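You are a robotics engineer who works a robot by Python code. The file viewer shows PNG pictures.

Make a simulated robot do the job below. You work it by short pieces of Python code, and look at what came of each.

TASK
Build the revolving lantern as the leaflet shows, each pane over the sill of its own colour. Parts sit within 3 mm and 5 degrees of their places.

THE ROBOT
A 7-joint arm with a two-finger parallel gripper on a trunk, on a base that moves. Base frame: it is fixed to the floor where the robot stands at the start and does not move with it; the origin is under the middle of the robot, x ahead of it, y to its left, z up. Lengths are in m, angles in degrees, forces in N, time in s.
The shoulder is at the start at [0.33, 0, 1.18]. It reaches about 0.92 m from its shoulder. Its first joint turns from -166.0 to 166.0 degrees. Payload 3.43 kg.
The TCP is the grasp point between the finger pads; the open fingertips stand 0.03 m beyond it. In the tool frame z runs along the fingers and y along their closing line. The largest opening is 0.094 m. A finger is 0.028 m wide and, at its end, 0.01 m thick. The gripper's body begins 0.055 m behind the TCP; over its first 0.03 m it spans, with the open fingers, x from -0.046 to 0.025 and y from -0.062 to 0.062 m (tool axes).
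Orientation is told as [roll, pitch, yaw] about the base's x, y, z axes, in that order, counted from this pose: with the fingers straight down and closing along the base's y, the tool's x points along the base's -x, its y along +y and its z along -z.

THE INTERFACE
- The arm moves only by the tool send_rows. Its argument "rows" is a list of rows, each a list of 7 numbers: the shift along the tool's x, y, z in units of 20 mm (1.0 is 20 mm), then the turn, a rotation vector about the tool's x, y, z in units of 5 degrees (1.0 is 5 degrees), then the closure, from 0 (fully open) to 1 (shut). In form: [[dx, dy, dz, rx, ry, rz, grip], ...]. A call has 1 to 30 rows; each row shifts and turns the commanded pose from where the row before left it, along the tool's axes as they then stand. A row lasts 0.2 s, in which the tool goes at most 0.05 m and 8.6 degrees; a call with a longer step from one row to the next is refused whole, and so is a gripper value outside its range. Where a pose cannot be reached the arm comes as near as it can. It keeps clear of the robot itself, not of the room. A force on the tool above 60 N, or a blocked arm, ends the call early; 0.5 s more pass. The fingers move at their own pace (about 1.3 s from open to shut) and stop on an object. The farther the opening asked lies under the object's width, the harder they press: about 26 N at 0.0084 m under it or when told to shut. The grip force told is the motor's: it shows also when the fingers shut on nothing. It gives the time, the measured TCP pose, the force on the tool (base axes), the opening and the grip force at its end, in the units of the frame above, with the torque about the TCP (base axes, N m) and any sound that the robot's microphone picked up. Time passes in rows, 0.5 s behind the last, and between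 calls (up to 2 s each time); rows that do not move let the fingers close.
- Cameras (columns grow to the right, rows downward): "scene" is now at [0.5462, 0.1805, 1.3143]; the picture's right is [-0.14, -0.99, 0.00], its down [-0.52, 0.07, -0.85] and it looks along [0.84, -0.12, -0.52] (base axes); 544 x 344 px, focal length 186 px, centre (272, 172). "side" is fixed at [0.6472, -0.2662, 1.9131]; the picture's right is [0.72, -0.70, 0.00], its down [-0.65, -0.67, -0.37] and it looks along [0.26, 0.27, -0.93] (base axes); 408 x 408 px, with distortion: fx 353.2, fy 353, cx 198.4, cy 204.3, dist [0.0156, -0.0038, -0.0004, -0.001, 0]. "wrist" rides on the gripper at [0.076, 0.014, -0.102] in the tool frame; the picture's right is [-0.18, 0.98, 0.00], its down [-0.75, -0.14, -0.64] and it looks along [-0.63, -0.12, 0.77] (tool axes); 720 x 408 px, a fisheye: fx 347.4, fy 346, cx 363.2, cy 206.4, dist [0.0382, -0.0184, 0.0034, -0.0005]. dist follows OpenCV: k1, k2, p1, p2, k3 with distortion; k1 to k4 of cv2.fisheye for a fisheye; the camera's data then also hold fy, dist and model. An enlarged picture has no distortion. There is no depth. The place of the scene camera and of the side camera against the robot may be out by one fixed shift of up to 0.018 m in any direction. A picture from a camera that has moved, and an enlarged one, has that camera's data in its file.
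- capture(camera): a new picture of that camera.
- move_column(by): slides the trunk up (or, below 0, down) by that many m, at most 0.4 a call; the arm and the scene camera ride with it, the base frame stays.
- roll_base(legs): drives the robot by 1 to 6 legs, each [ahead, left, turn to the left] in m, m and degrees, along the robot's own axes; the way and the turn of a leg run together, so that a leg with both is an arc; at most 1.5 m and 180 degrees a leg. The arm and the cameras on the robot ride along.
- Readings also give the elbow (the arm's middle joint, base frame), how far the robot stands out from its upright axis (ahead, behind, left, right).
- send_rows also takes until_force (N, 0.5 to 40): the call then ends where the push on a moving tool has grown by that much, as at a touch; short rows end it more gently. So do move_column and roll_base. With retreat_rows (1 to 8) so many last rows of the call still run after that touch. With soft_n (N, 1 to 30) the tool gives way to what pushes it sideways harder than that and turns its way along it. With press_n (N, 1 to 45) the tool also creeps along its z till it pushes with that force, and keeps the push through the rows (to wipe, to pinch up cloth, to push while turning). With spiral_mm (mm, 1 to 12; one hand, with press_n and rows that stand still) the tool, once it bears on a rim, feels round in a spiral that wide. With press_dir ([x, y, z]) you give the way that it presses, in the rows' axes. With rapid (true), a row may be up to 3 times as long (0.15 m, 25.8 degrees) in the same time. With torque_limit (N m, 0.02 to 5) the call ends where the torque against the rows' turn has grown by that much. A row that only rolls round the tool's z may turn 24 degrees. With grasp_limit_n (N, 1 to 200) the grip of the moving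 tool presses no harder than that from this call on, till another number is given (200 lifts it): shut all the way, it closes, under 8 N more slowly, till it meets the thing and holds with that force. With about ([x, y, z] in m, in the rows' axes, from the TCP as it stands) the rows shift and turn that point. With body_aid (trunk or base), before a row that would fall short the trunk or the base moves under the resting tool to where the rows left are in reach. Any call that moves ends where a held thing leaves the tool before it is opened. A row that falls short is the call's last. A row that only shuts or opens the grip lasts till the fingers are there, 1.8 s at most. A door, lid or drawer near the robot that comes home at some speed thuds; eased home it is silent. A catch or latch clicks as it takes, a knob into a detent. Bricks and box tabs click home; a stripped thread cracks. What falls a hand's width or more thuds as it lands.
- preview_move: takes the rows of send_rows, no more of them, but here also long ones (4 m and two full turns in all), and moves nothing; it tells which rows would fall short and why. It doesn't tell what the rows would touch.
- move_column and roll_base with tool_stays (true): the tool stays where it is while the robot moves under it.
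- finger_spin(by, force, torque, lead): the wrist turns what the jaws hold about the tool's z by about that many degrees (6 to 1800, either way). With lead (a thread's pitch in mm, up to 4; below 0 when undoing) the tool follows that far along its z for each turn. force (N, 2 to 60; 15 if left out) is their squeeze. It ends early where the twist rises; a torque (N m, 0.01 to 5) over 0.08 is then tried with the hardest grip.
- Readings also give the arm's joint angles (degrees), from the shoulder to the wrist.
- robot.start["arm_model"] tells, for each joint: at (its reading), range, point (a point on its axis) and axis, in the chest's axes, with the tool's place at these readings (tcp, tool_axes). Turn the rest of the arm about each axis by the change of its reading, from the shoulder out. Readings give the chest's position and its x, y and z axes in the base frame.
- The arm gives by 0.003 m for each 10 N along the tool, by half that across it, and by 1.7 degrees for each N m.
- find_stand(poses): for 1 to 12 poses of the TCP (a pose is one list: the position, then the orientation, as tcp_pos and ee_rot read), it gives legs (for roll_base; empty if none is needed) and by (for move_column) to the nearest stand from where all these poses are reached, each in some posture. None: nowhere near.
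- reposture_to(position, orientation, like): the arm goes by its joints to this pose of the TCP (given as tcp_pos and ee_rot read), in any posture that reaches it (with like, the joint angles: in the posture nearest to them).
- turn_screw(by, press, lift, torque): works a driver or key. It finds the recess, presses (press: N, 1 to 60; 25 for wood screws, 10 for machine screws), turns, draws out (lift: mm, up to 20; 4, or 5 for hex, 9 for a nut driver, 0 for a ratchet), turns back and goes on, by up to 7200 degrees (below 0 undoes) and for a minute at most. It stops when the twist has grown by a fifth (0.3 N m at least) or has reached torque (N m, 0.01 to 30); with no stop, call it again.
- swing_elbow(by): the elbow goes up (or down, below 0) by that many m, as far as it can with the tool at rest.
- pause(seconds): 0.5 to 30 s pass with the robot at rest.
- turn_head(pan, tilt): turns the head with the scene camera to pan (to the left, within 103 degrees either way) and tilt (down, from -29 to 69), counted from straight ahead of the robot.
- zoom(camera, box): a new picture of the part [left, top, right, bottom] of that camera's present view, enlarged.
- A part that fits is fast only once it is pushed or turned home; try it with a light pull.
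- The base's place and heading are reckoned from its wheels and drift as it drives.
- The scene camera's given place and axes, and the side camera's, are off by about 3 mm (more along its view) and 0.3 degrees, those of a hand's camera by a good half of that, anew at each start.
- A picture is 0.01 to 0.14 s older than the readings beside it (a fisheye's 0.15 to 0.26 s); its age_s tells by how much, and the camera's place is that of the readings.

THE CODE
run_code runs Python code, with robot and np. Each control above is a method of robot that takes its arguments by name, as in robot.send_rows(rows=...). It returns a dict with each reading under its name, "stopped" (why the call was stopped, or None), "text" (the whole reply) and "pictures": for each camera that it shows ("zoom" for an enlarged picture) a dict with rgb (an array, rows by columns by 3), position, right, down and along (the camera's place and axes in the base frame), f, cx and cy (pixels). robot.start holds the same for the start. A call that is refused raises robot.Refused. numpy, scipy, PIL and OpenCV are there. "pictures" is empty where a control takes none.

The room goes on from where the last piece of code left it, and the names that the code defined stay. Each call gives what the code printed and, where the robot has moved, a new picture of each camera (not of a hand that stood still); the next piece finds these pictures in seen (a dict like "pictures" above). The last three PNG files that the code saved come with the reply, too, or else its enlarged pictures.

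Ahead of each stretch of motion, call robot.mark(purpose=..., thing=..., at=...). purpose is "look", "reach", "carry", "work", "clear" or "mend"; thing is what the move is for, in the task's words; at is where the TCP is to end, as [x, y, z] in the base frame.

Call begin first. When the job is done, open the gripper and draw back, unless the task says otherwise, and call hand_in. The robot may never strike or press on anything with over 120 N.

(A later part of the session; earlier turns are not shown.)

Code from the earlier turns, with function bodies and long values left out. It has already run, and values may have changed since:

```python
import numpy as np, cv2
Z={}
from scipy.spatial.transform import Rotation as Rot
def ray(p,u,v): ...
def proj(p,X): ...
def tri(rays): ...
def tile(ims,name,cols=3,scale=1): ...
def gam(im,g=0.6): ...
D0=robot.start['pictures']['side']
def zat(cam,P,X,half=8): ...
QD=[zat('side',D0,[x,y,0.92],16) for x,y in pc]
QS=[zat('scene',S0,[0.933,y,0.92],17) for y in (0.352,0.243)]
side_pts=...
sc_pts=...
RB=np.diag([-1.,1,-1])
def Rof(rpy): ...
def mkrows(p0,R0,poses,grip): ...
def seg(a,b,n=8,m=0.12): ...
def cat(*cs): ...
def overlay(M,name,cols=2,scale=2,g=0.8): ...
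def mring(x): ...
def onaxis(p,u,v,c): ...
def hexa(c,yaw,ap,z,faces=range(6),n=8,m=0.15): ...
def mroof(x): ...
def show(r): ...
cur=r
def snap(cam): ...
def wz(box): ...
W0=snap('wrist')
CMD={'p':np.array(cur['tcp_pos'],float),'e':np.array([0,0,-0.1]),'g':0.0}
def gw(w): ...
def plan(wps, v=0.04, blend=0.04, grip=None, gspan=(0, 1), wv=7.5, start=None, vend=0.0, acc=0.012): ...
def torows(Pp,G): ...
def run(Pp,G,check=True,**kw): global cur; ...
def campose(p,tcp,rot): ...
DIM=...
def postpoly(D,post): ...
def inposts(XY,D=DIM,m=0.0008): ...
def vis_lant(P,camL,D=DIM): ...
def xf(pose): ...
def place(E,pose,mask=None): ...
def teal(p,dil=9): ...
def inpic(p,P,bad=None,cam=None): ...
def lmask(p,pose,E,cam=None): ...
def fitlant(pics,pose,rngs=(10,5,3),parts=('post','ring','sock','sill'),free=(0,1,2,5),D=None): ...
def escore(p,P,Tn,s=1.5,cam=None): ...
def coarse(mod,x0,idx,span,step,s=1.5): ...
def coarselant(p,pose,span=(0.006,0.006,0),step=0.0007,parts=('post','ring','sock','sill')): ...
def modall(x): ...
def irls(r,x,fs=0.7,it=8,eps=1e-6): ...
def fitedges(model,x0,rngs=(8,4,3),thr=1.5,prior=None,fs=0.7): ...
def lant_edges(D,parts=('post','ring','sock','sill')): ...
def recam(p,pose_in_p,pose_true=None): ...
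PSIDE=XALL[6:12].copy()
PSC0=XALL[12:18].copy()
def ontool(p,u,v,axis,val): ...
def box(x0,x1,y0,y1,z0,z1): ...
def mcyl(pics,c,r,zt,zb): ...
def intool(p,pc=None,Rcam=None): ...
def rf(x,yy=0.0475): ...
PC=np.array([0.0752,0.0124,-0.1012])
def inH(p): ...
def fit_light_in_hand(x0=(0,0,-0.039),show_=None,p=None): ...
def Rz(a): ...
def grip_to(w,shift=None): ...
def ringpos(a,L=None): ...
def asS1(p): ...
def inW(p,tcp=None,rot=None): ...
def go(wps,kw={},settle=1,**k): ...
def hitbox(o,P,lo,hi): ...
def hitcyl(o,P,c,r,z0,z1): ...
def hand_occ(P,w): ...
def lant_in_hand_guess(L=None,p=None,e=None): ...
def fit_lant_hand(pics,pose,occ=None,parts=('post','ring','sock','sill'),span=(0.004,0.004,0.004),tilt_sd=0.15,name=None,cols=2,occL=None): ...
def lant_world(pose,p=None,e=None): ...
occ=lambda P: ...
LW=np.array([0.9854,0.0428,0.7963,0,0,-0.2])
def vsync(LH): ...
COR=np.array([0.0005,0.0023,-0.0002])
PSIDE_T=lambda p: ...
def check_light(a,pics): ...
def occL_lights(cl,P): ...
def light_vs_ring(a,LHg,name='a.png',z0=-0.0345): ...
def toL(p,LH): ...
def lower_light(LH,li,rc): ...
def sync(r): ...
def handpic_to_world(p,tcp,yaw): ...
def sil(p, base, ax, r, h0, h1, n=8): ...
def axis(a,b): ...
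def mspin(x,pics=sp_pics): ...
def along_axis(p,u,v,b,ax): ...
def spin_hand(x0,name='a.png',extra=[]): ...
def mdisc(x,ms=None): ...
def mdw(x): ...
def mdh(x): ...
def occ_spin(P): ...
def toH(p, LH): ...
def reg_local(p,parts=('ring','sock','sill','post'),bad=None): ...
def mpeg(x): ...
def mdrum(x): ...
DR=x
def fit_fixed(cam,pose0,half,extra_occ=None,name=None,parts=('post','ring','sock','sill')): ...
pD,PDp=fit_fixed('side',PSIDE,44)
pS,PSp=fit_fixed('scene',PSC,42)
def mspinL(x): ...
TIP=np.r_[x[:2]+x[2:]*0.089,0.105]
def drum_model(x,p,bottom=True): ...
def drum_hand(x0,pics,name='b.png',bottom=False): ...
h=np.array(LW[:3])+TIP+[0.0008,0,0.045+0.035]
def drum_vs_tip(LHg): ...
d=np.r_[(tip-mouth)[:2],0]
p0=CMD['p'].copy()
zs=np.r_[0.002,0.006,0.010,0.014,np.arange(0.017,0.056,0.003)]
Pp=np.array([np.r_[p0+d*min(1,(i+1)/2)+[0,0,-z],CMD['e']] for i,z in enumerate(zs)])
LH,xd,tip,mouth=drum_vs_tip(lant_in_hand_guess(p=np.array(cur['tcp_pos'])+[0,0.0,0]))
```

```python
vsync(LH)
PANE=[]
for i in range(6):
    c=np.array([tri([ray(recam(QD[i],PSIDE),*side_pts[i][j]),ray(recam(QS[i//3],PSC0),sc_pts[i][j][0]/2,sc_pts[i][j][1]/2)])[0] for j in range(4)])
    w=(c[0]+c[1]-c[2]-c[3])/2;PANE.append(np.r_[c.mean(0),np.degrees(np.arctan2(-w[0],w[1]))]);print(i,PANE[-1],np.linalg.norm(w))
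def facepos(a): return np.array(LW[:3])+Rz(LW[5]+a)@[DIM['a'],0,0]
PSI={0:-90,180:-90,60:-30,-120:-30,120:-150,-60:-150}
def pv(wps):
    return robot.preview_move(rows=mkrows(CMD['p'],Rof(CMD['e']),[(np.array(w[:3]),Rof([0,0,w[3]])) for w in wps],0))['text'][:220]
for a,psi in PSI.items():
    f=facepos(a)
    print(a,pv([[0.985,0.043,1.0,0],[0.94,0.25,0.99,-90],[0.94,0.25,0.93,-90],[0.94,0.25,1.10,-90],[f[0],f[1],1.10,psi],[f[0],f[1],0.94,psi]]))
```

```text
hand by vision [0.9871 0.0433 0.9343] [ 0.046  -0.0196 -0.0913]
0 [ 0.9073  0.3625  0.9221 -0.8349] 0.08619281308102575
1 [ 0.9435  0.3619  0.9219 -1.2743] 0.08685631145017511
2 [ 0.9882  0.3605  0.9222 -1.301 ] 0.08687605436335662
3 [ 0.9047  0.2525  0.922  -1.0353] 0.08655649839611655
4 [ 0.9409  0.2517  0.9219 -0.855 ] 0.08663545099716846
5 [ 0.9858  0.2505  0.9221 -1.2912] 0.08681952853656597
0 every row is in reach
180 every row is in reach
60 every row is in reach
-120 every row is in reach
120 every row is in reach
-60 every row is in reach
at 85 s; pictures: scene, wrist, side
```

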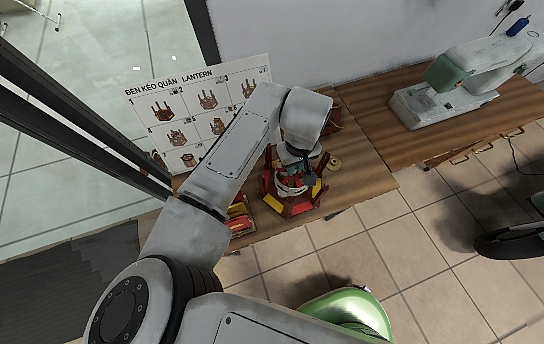

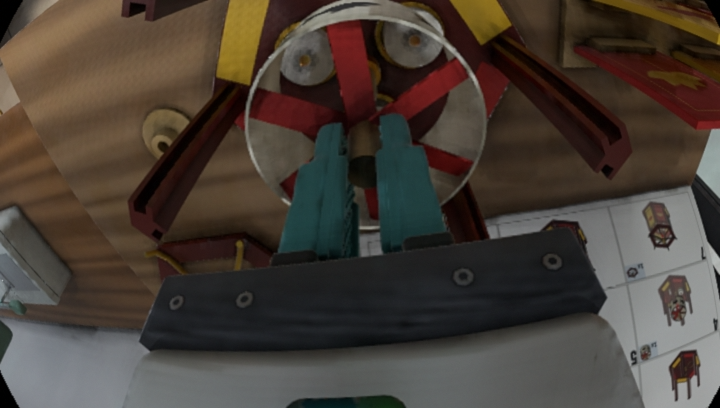

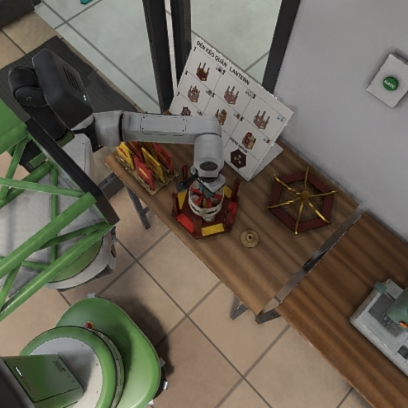

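```python
robot.mark(purpose='clear',thing='drum',at=CMD['p'].tolist())
r=grip_to(0.03,[-0.0007,-0.0003,0.0005])
def to_pane(i,name,rise=0.995):
    g=np.r_[PANE[i][:2],0.928];p0=CMD['p'].copy();psi=-91.05
    robot.mark(purpose='reach',thing=name,at=g.tolist())
    k=dict(grip=gw(0.02),gspan=(0.35,0.36)) if abs(CMD['g']-gw(0.02))>0.035 else {}
    return go([[p0[0],p0[1],rise,CMD['e'][2]],[g[0],g[1],rise,psi],[*g,psi]],blend=[0.02,0.025],settle=2,**k)
r=to_pane(4,'first yellow pane')
```

```text
stop: None | t 85.7 tcp [0.9847, 0.0436, 0.9375] [0.1, 0.0, 0.0] F [0.8, 0.0, 0.2] M [-0.02, 0.0, -0.01] w 0.0296 gf 0.0
   q [-66.9, 69.1, 101.1, 110.3, -66.6, -87.5, -46.1] elbow [0.7797, 0.2987, 1.1721] chest [0.6113, -0.0005, 1.312] base [0.2823, -0.002, 0.1]
   > joints allow a turn about the tool's z of: [130.0, -140.0]
   rows 2 err mm [-1.7  0.6  2.7]
stop: None | t 90.0 tcp [0.9386, 0.2515, 0.9305] [0.1, 0.2, -91.0] F [-0.7, 0.3, -0.6] M [0.0, 0.01, 0.04] w 0.0198 gf 0.0
   q [-90.8, 79.0, 108.4, 102.2, -74.6, -74.6, 75.6] elbow [0.6434, 0.3606, 1.2317] chest [0.6109, -0.0015, 1.3127] base [0.2822, -0.002, 0.1]
   > mean force: [-0.1, 0.59, -0.42]
   > joints allow a turn about the tool's z of: [70.0, -270.0]
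   rows 21 err mm [-2.3 -0.2  2.5]
at 90 s; pictures: scene, wrist, side
```

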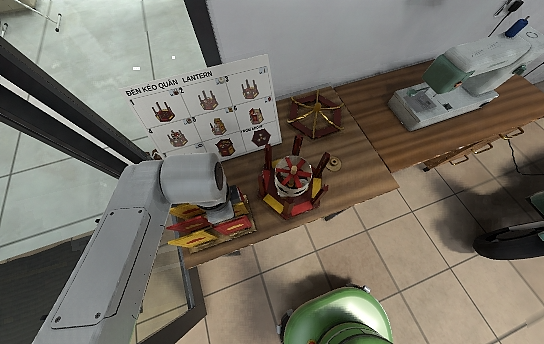

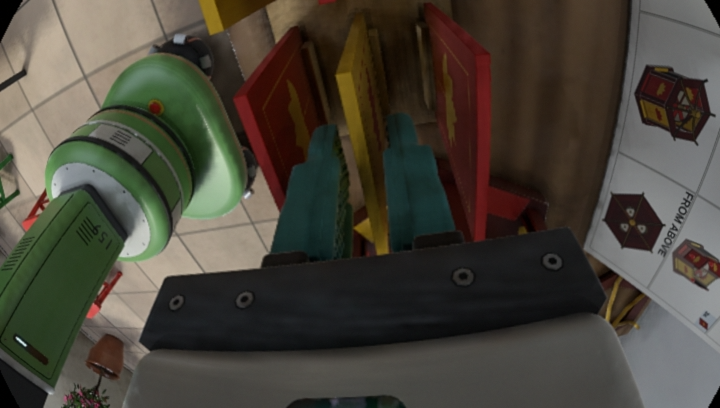

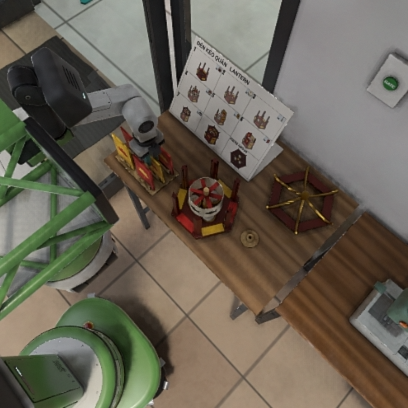

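```python
def occ_drumL(cl,P): return hitcyl(cl,P,(0,0),0.057,0.031,0.104)|hitcyl(cl,P,(0,0),0.01,0.1,0.131)|occL_lights(cl,P)
pD,PDp=fit_fixed('side',pD,44,occ_drumL,parts=('post','sill'));pS,PSp=fit_fixed('scene',pS,42,occ_drumL,parts=('post','sill'))
def check_drum(name='a.png',x0=(0,0,0.103,0,0)):
    d2=toL(zat('side',PDp,pD[:3]+[0,0,0.1],22),pD);s2=toL(zat('scene',PSp,pS[:3]+[0,0,0.1],24),pS)
    mod=lambda x:[(p,*drum_model(x,p,False)) for p in(d2,s2)]
    x=coarse(mod,x0,(0,1,3,4),(0.002,0.002,3,3),(0.001,0.001,1.5,1.5),1.0)
    x,e,n=fitedges(mod,x,rngs=(2,2,1.5));print('drum in frame',x,e,n);overlay(mod(x),name,scale=1.5);return x
check_drum()
PW,PT_,PH=0.0864,0.005,0.1385
def pane_edges(camP,W=None,T=None,H=None):
    W=W or PW;T=T or PT_;H=H or PH
    a,b=W/2,T/2;E=[]
    fx={s:s*(camP[0]-s*a)>0 for s in(1,-1)};fy={s:s*(camP[1]-s*b)>0 for s in(1,-1)}
    for sx in(1,-1):
        E.append(seg([sx*a,-b,0],[sx*a,b,0],4,0.25))
        if fx[sx]:E.append(seg([sx*a,-b,-H],[sx*a,b,-H],4,0.25))
        for sy in(1,-1):
            if fx[sx] or fy[sy]:E.append(seg([sx*a,sy*b,0],[sx*a,sy*b,-H],24,0.02))
    for sy in(1,-1):
        E.append(seg([-a,sy*b,0],[a,sy*b,0],24,0.03))
        if fy[sy]:E.append(seg([-a,sy*b,-H],[a,sy*b,-H],20,0.04))
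    return cat(*E)
def hand_occ_from(o,P,w,m=0.0012):
    h=w/2
    r=hitbox(o,P,[-0.026,-0.052,0.052],[0.026,0.052,0.1])|hitbox(o,P,[0,-0.025,0.052],[0.048,0.025,0.1])|hitcyl(o,P,(0,0),0.05,0.09,0.26)
    for s in(1,-1):
        for y0,y1,z0 in((h,h+0.0105,-0.032),(h-0.0022,h+0.0155,-0.012)):
            r|=hitbox(o,P,[-0.0145-m,min(s*(y0-m/3),s*(y1+m)),z0-m],[0.0145+m,max(s*(y0-m/3),s*(y1+m)),0.06])
    if np.linalg.norm(o-RB@PC)>0.01: r|=hitbox(o,P,[-0.105,-0.008,0.085],[-0.03,0.035,0.135])
    return r
def fit_pane(pics,x0,free=(0,1,2,3,4,5),name='b.png',occ=None,span=(0.004,0.003,0.003),sd=(5e-3,5e-3,5e-3,1,1,1),rngs=(6,4,3),cols=2):
    x0=np.array(x0,float);free=list(free);w=cur['grip_width']
    def setup(x):
        R,t=xf(x);S=[]
        for p in pics:
            E=pane_edges(R.T@(p['position']-t));P=place(E,x)[0]
            m=inpic(p,P,teal(p,3))&~hand_occ_from(p['position'],P,w if w>0.008 else 0.0075)
            if occ is not None:m&=~occ(p['position'],P)
            if m.any():S.append((p,E,m))
        return S
    S=setup(x0);mod=lambda x:[(p,*place(E,x,m)) for p,E,m in S]
    x=x0.copy()
    if span is not None:x=coarse(mod,x0,(0,1,2),span,(0.0007,0.0003,0.001),2)
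    S=setup(x)
    def full(v):q=x.copy();q[free]=v;return q
    v,e,n=fitedges(lambda v:mod(full(v)),x[free],rngs=rngs,prior=lambda v:((full(v)-x0)/np.array(sd))[free]);x=full(v)
    print('pane in hand',x,'res',e,n,'sd',np.round(irls.sd*np.array([1e3,1e3,1e3,1,1,1])[free],2))
    if name:overlay(mod(x),name,scale=1,cols=cols)
    return x
wp=[inH(wz([240,0,500,260])),inH(wz([310,0,410,100]))]
xp=fit_pane(wp,[0,0,-0.006,0,0,0],occ=lambda o,P:(P[:,2]<-0.125)&(abs(P[:,0])<0.04))
```

```text
side [ 0.9732  0.034   0.7926 -0.0967  0.1077 -0.009 ] 0.11 255
scene [ 0.975   0.0332  0.7917 -0.1314  0.0919 -0.1022] 0.08 246
drum in frame [-0.0004  0.0005  0.1036 -0.4273 -0.1035] 0.2 381
pane in hand [ 0.0019 -0.0004 -0.0068  1.6868  2.3119 -0.5184] res 0.5 102 sd [0.22 0.09 0.73 0.12 0.29 0.06]
at 90 s; pictures: a.png, b.png
```

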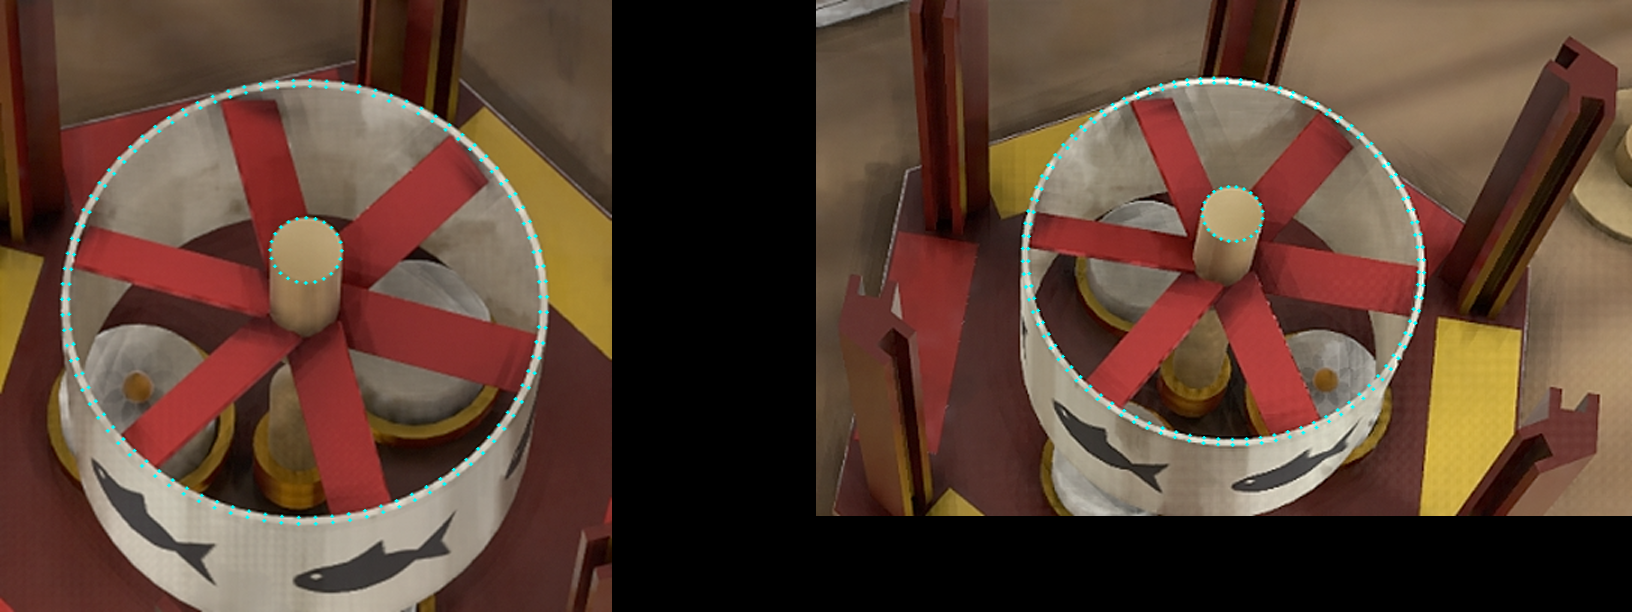

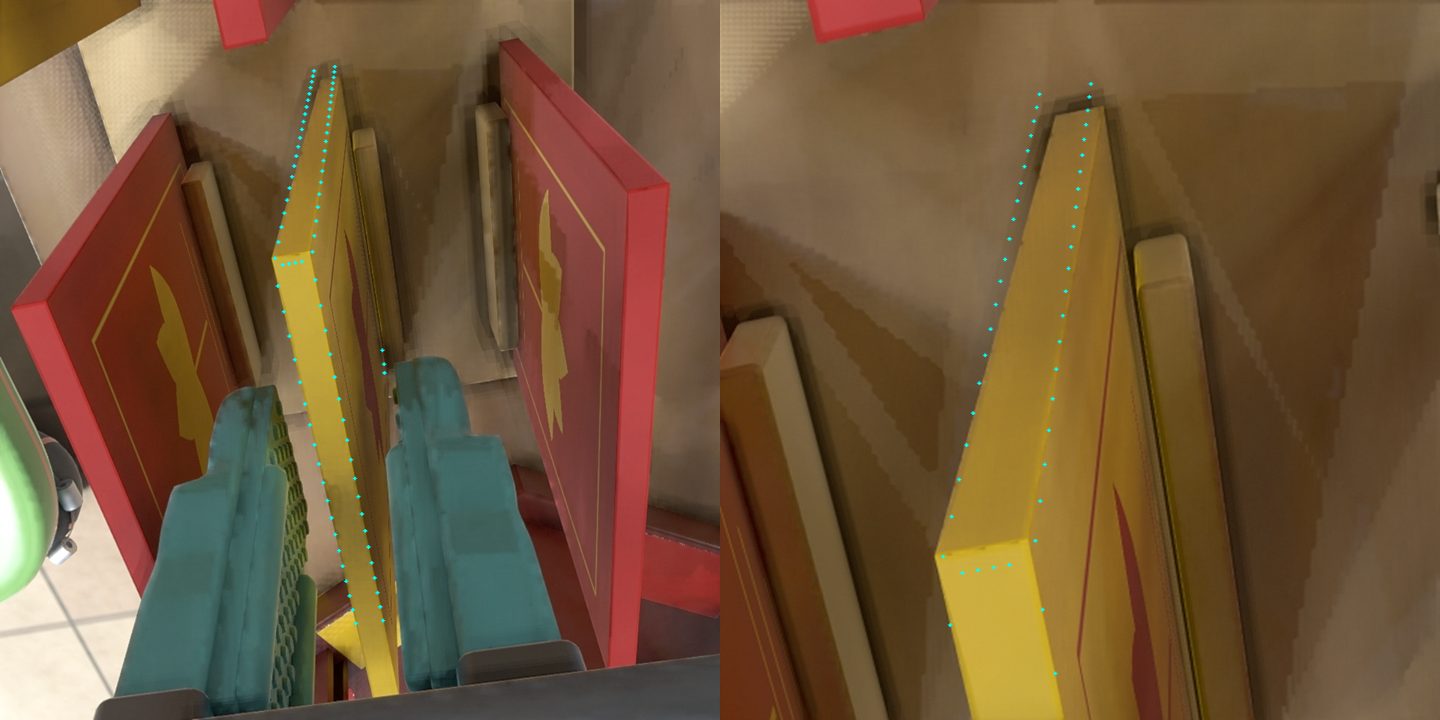

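```python
def pane_rack(name='b.png',z0=-0.006):
    wp=[inH(wz([240,0,500,260])),inH(wz([310,0,410,100]))]
    occ=lambda o,P:((P[:,2]<-0.122)&(P[:,0]>-0.04))|((P[:,0]>0.04)&(P[:,2]<-0.02))
    x0=np.array([0,0,z0,0,0,0]);E=pane_edges(RB@PC-x0[:3]);P=place(E,x0)[0]
    ms=[inpic(p,P,teal(p,3))&~hand_occ_from(p['position'],P,cur['grip_width'])&~occ(None,P) for p in wp]
    f=lambda v:np.array([v[0],v[1],v[3],np.degrees((v[2]-v[1])/PH),0,v[4]])
    mod=lambda v:[(p,*place(E,f(v),m)) for p,m in zip(wp,ms)]
    v=coarse(lambda v:mod(v)[:1],[0,0,0,z0,0],(0,1,2),(0.004,0.005,0.007),(0.001,0.0005,0.0005),2)
    v=coarse(mod,v,(0,1,2,4),(0.0015,0.0005,0.0008,0.6),(0.0003,0.00025,0.0004,0.3),2)
    x=fit_pane(wp,f(v),occ=occ,span=None,sd=(5e-3,5e-3,1e-3,1,0.02,1),name=name,rngs=(5,4,3))
    R,t=xf(x);b=R@[0,0,-PH]+t;print('foot',b);return x,b
xp,foot=pane_rack()
```

```text
pane in hand [ 0.0012 -0.0003 -0.0063  1.7906 -0.0302 -0.2764] res 0.14 161 sd [0.04 0.02 0.12 0.01 0.01 0.01]
foot [ 0.0013  0.004  -0.1447]
at 90 s; pictures: b.png
```

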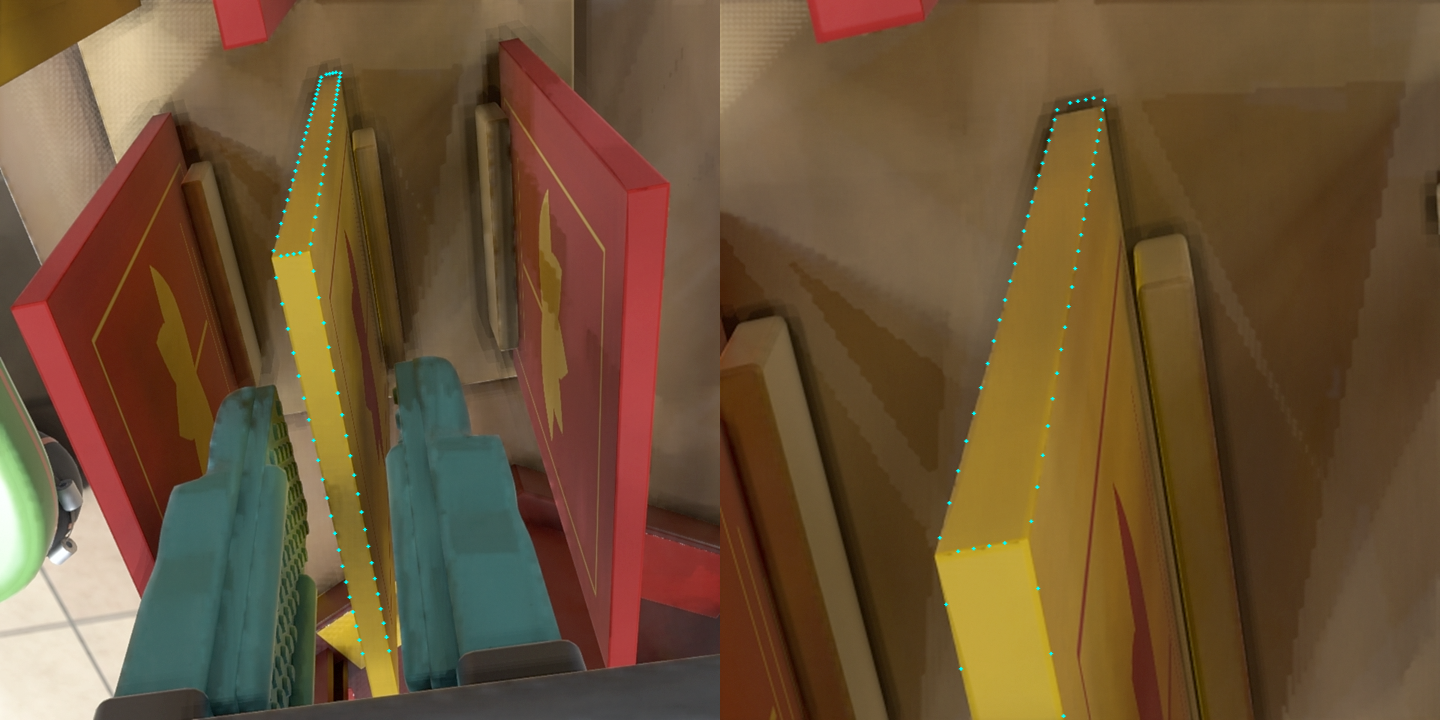

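```python
def grasp_pane(xp,foot,name):
    psi=CMD['e'][2];yb=foot[1]-0.0003*np.clip((foot[1]-xp[1])/0.004,-1,1)
    sh=Rz(psi)@[xp[0],yb,0];q=np.r_[CMD['p']+sh,0,0,psi+xp[5]]
    robot.mark(purpose='reach',thing=name,at=q[:3].tolist())
    return run(np.array([q,q]),np.array([CMD['g'],1.0]),check=False)
r=grasp_pane(xp,foot,'first yellow pane')
xp,foot=pane_rack()
```

```text
stop: None | t 90.9 tcp [0.9428, 0.249, 0.9312] [0.3, 0.2, -91.5] F [-0.3, -2.1, 0.8] M [-0.03, 0.04, -0.01] w 0.0044 gf 25.6
   q [-89.8, 80.3, 108.7, 102.2, -75.8, -74.0, 75.4] elbow [0.6478, 0.3636, 1.2345] chest [0.6121, -0.0006, 1.3086] base [0.2823, -0.002, 0.1]
   > joints allow a turn about the tool's z of: [70.0, -270.0]
   rows 2 err mm [-1.7 -1.5  3.2]
pane in hand [-0.0015 -0.0002 -0.0066  0.0898 -0.0062  0.1656] res 0.2 135 sd [0.03 0.03 0.1  0.01 0.01 0.04]
foot [-0.0015 -0.     -0.1451]
at 91 s; pictures: scene, wrist, side, b.png
```

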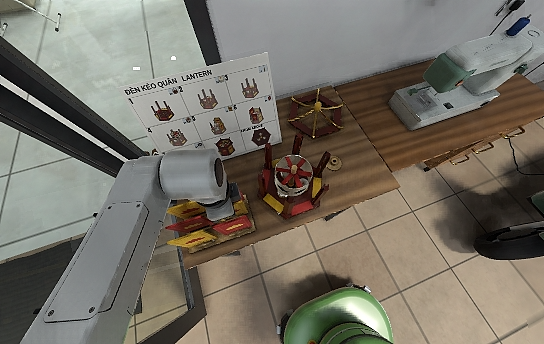

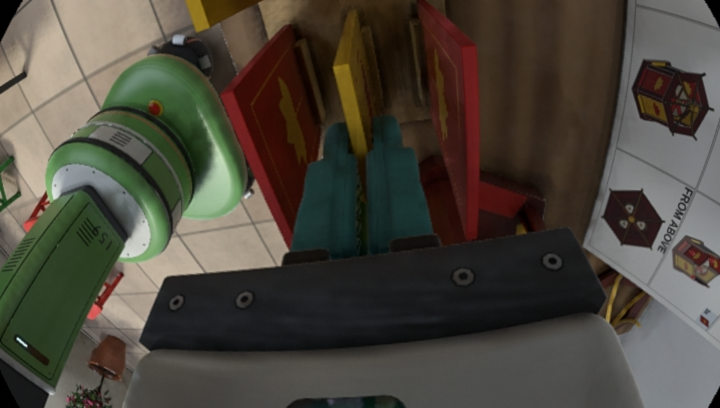

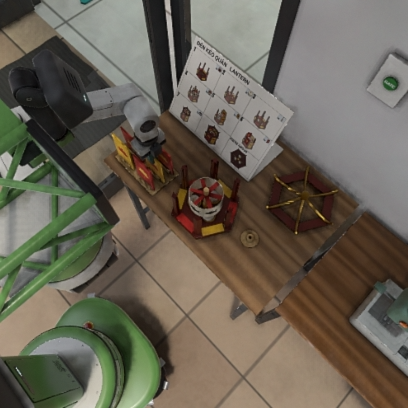

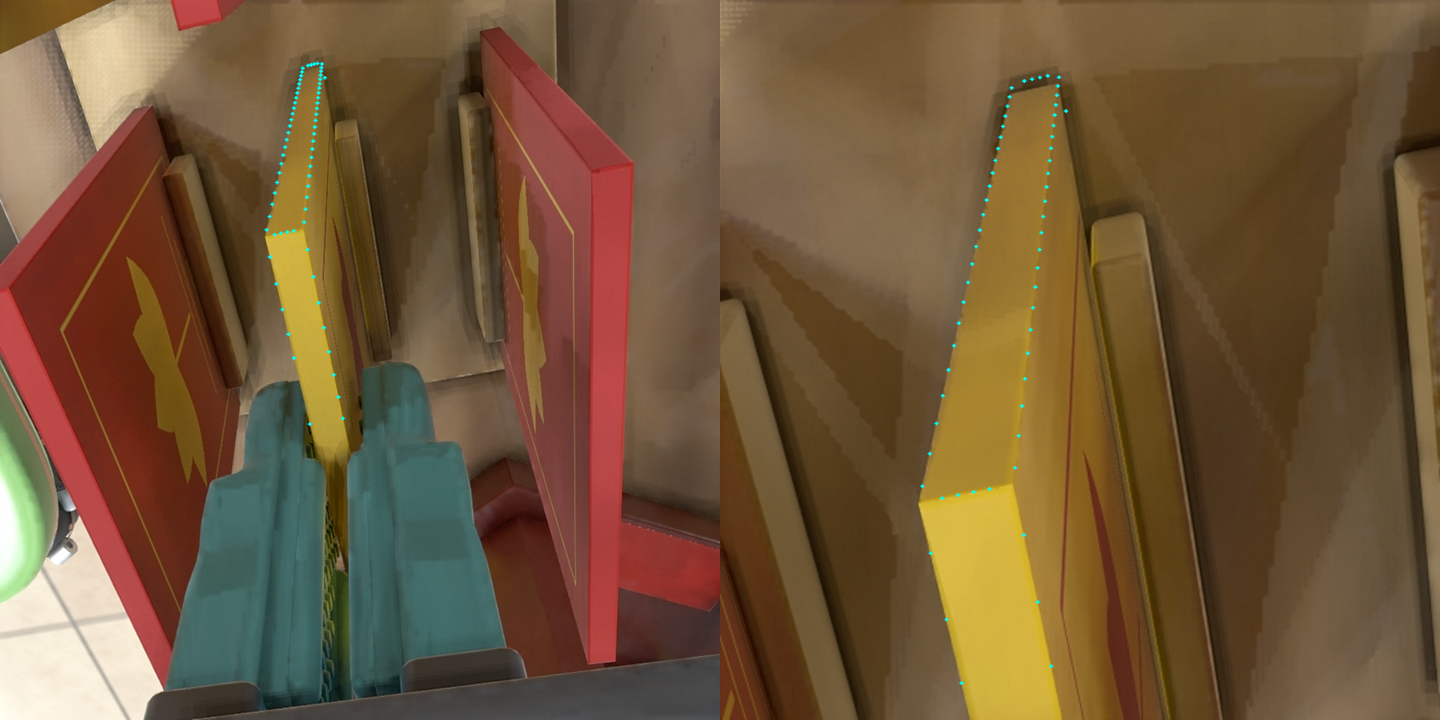

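```python
def carry_pane(i,a,xp,name):
    slot=np.array([[0.9070,0.9470,0.9870,0.9049,0.9449,0.9849][i],PANE[i][1],0.922])
    CMD['p']=slot-Rz(CMD['e'][2])@xp[:3]
    psi=PSI[a]+LW[5];f=facepos(a)+[0,0,0.14+0.005+0.14]-Rz(psi)@xp[:3];p0=CMD['p'].copy()
    robot.mark(purpose='carry',thing=name,at=(f-[0,0,0.145]).tolist())
    return go([[p0[0],p0[1],1.102,CMD['e'][2]],[f[0],f[1],1.102,psi],[*f,psi]],blend=[0.02,0.012],v=0.034,acc=0.008,settle=2)
r=carry_pane(4,0,xp,'first yellow pane')
```

```text
stop: None | t 94.9 tcp [1.072, 0.0391, 1.0911] [0.1, 0.3, -90.4] F [-0.4, -0.7, -0.7] M [0.01, 0.02, -0.01] w 0.0039 gf 25.7
   q [-55.7, 82.6, 85.0, 99.1, -83.1, -96.2, 47.5] elbow [0.8519, 0.2811, 1.2676] chest [0.6108, -0.0012, 1.3099] base [0.2823, -0.0021, 0.1]
   > mean force: [0.31, 0.01, -0.07]
   > joints allow a turn about the tool's z of: [30.0, -220.0]
   rows 19 err mm [-1.6 -1.9  3.2]
at 95 s; pictures: scene, wrist, side
```

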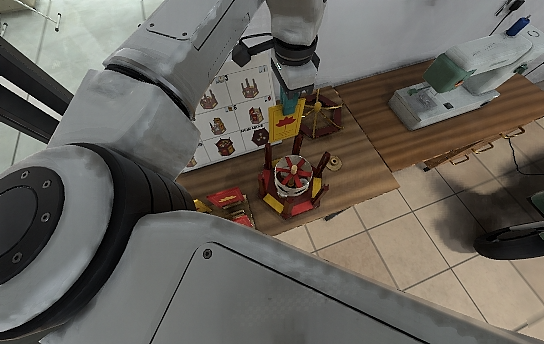

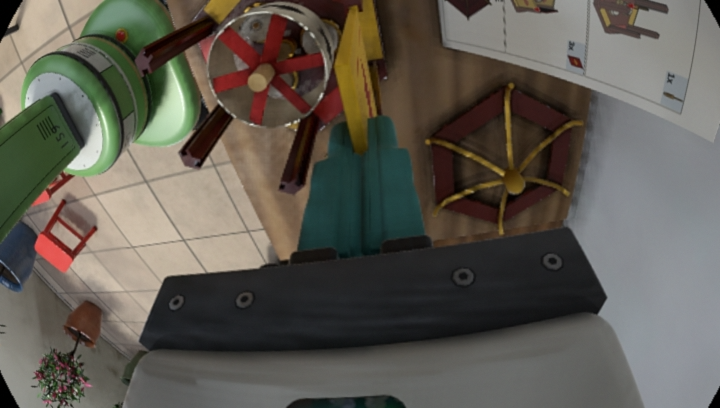

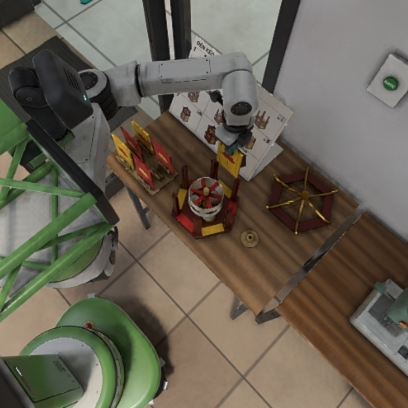

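```python
SEATED=[]
def occ_panes(cl,P):
    m=np.zeros(len(P),bool)
    for a in SEATED:
        R=Rz(-a);m|=hitbox(R@cl,P@R.T,[0.0845,-0.0445,0.0005],[0.0915,0.0445,0.1395])|((abs((P@R.T)[:,0]-0.088)<0.0036)&(abs((P@R.T)[:,1])<0.0446))
    return m
def occ_held(o,P,xp,m=0.001):
    R,t=xf(xp);return hitbox(R.T@(o-t),(P-t)@R,[-PW/2-m,-PT_/2-m,-0.14-m],[PW/2+m,PT_/2+m,m])
def wbox(X,half):
    u,v=proj(inH(seen['wrist'] if 'wrist' in seen else W0),X)[0];v=max(v,half);u=np.clip(u,half,720-half);return inH(wz([u-half,v-half,u+half,v+half]))
def measure_pane(a,xp0,LHg,fixed=('side','scene'),name='a.png',free=(0,1,2,3,4,5),coarse_pane=(0.002,0.0006,0)):
    global pD,pS,LAST
    Rg,tg=xf(LHg)
    Wl=[wbox(tg+[0,0,0.1],150),wbox([-0.043,0,max(tg[2]+0.14,-0.15)],45)]
    LH=fit_lant_hand(Wl,LHg,lambda P:occ_held(RB@PC,P,xp0),occL=lambda cl,P:occ_drumL(cl,P)|occ_panes(cl,P),parts=('post','sill'),name='c.png')
    R,t=xf(LH);pics=[inH(wz([300,0,460,160])),Wl[1]];Ps={}
    Rp,tp_=xf(xp0);cL=R.T@(Rp@[0,0,-0.085]+tp_-t)
    for cam in fixed:
        po=pD if cam=='side' else pS
        def ex(cl,P): o=R@cl+t;Ph=P@R.T+t;return occ_drumL(cl,P)|occ_panes(cl,P)|occ_held(o,Ph,xp0,0.003)|hand_occ_from(o,Ph,0.006,0.004)
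        po,Pf=fit_fixed(cam,po,44 if cam=='side' else 46,ex,parts=('post','sill'))
        if cam=='side':pD=po
        else:pS=po
        Rf,tf=xf(po);q=toL(zat(cam,Pf,Rf@cL+tf,20 if cam=='side' else 27),po)
        q['position']=R@q['position']+t
        for k in('right','down','along'):q[k]=R@q[k]
        pics.append(q)
    def occ(o,P):
        cl=R.T@(o-t);PL=(P-t)@R;return ~vis_lant(PL,cl)|(occ_panes(cl,PL)&(PL[:,2]<0.14))|occ_drumL(cl,PL)
    xp=fit_pane(pics,xp0,occ=occ,span=coarse_pane,name=name,free=free,rngs=(5,3,3));LAST=pics
    return LH,xp,rel_pane(a,LH,xp)
def rel_pane(a,LH,xp):
    # pane foot and axes in the face's frame (x along the groove as the hand's x, y across, z up from the post tops)
    R,t=xf(LH);Rp,tp_=xf(xp);Rf=R@Rz(PSI[a]);c=R@(Rz(a)@[DIM['a'],0,DIM['H']])+t
    foot=Rf.T@(Rp@[0,0,-0.14]+tp_-c);e=Rot.from_matrix(Rf.T@Rp).as_euler('xyz',degrees=True)
    print('foot vs groove mouth (mm)',np.round(foot*1000,2),'lean/yaw',np.round(e,2));return foot,e
LH,xp,(foot,ee)=measure_pane(0,xp,lant_in_hand_guess())
```

```text
lantern in hand [-0.0001 -0.0882 -0.2923 -0.1891  0.0509 90.249 ] res 0.15 175 sd [0.02 0.04 0.04 0.01 0.02 0.01]
side [ 0.9732  0.034   0.7926 -0.0979  0.098  -0.007 ] 0.1 235
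scene [ 0.975   0.0332  0.7916 -0.1493  0.0934 -0.1181] 0.08 227
pane in hand [-0.001   0.     -0.007  -0.08   -0.1494  0.2224] res 0.63 342 sd [0.03 0.02 0.08 0.01 0.02 0.03]
foot vs groove mouth (mm) [ 0.34 -0.03  5.65] lean/yaw [-0.03  0.04 -0.03]
at 95 s; pictures: c.png, a.png
```

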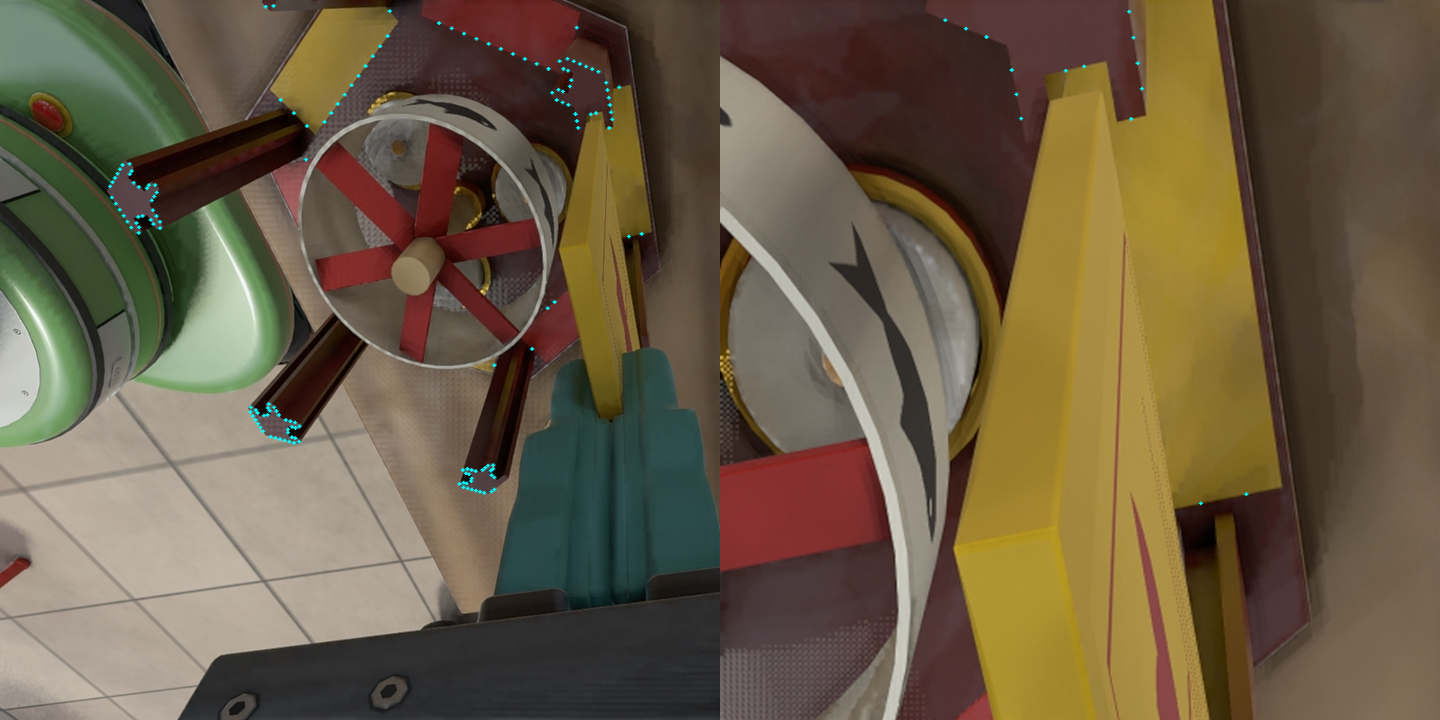

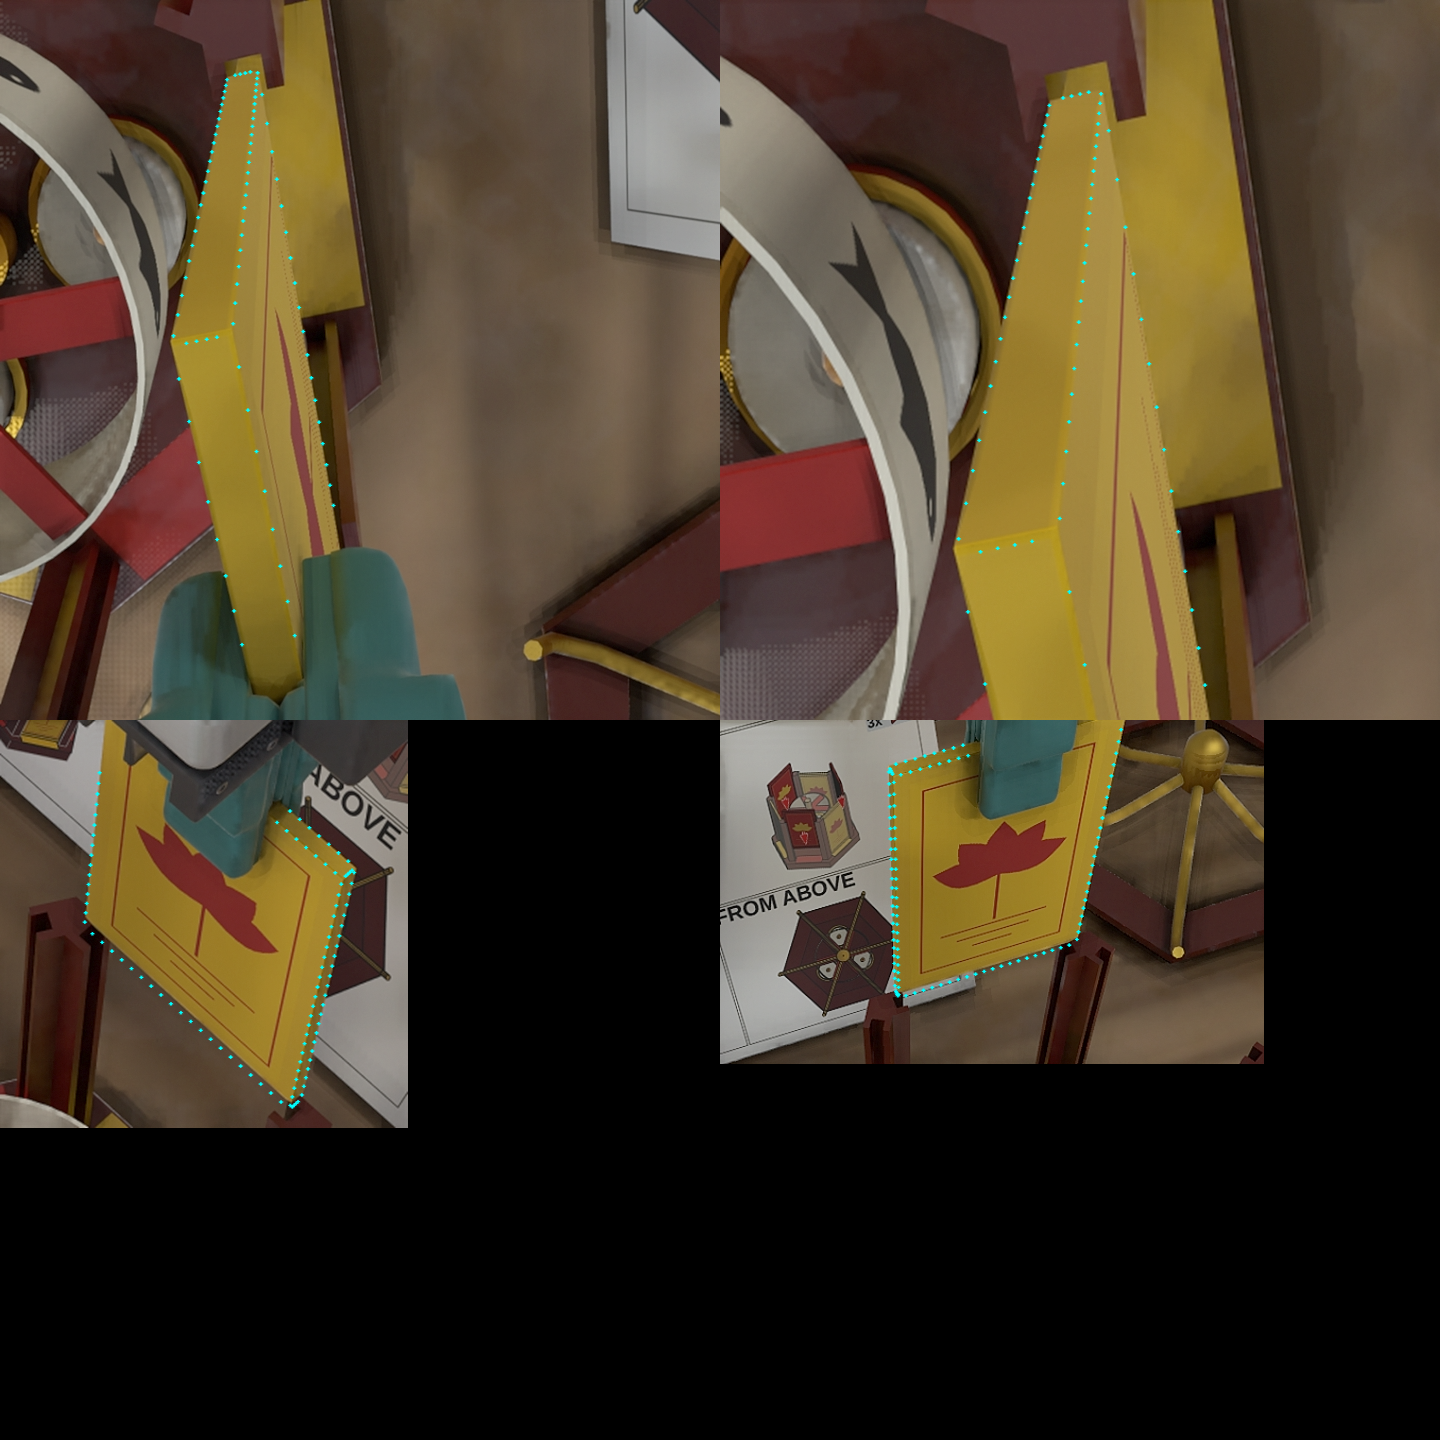

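```python
R,t=xf(LH)
def occ(o,P):
    cl=R.T@(o-t);PL=(P-t)@R;return ~vis_lant(PL,cl)|occ_drumL(cl,PL)
Rp,tp_=xf(xp);S=[]
for p in LAST:
    cp=Rp.T@(p['position']-tp_);P=place(pane_edges(cp),xp)[0]
    S.append((p,cp,inpic(p,P,teal(p,3))&~hand_occ_from(p['position'],P,0.0075)&~occ(p['position'],P)))
mod=lambda v:[(p,*place(pane_edges(cp,*v[6:9]),v[:6],m)) for p,cp,m in S]
v=coarse(mod,np.r_[xp,PW,PT_,0.135],(2,8,4),(0.001,0.003,0.3),(0.0005,0.0005,0.1),1.5)
v,e,n=fitedges(mod,v,rngs=(4,3,2));print(v,e,n,irls.sd)
overlay(mod(v),'a.png',scale=1)
b1=zat('scene',snap('scene'),pS[:3]+[0.088,0.043,0.143],3.5);b2=zat('side',D0,pD[:3]+[0.088,-0.043,0.143],5)
tile([np.pad(gam(b1['rgb']),((0,64),(0,0),(0,0))),np.pad(gam(b2['rgb']),((0,0),(0,136),(0,0)))],'b.png',cols=2,scale=1.4)
```

```text
[-0.0008 -0.0001 -0.0067  0.0021  0.0038  0.0695  0.0871  0.0051  0.1348] 0.34 369 [0.     0.     0.0001 0.0056 0.0097 0.0176 0.     0.     0.0001]
at 95 s; pictures: a.png, b.png
```

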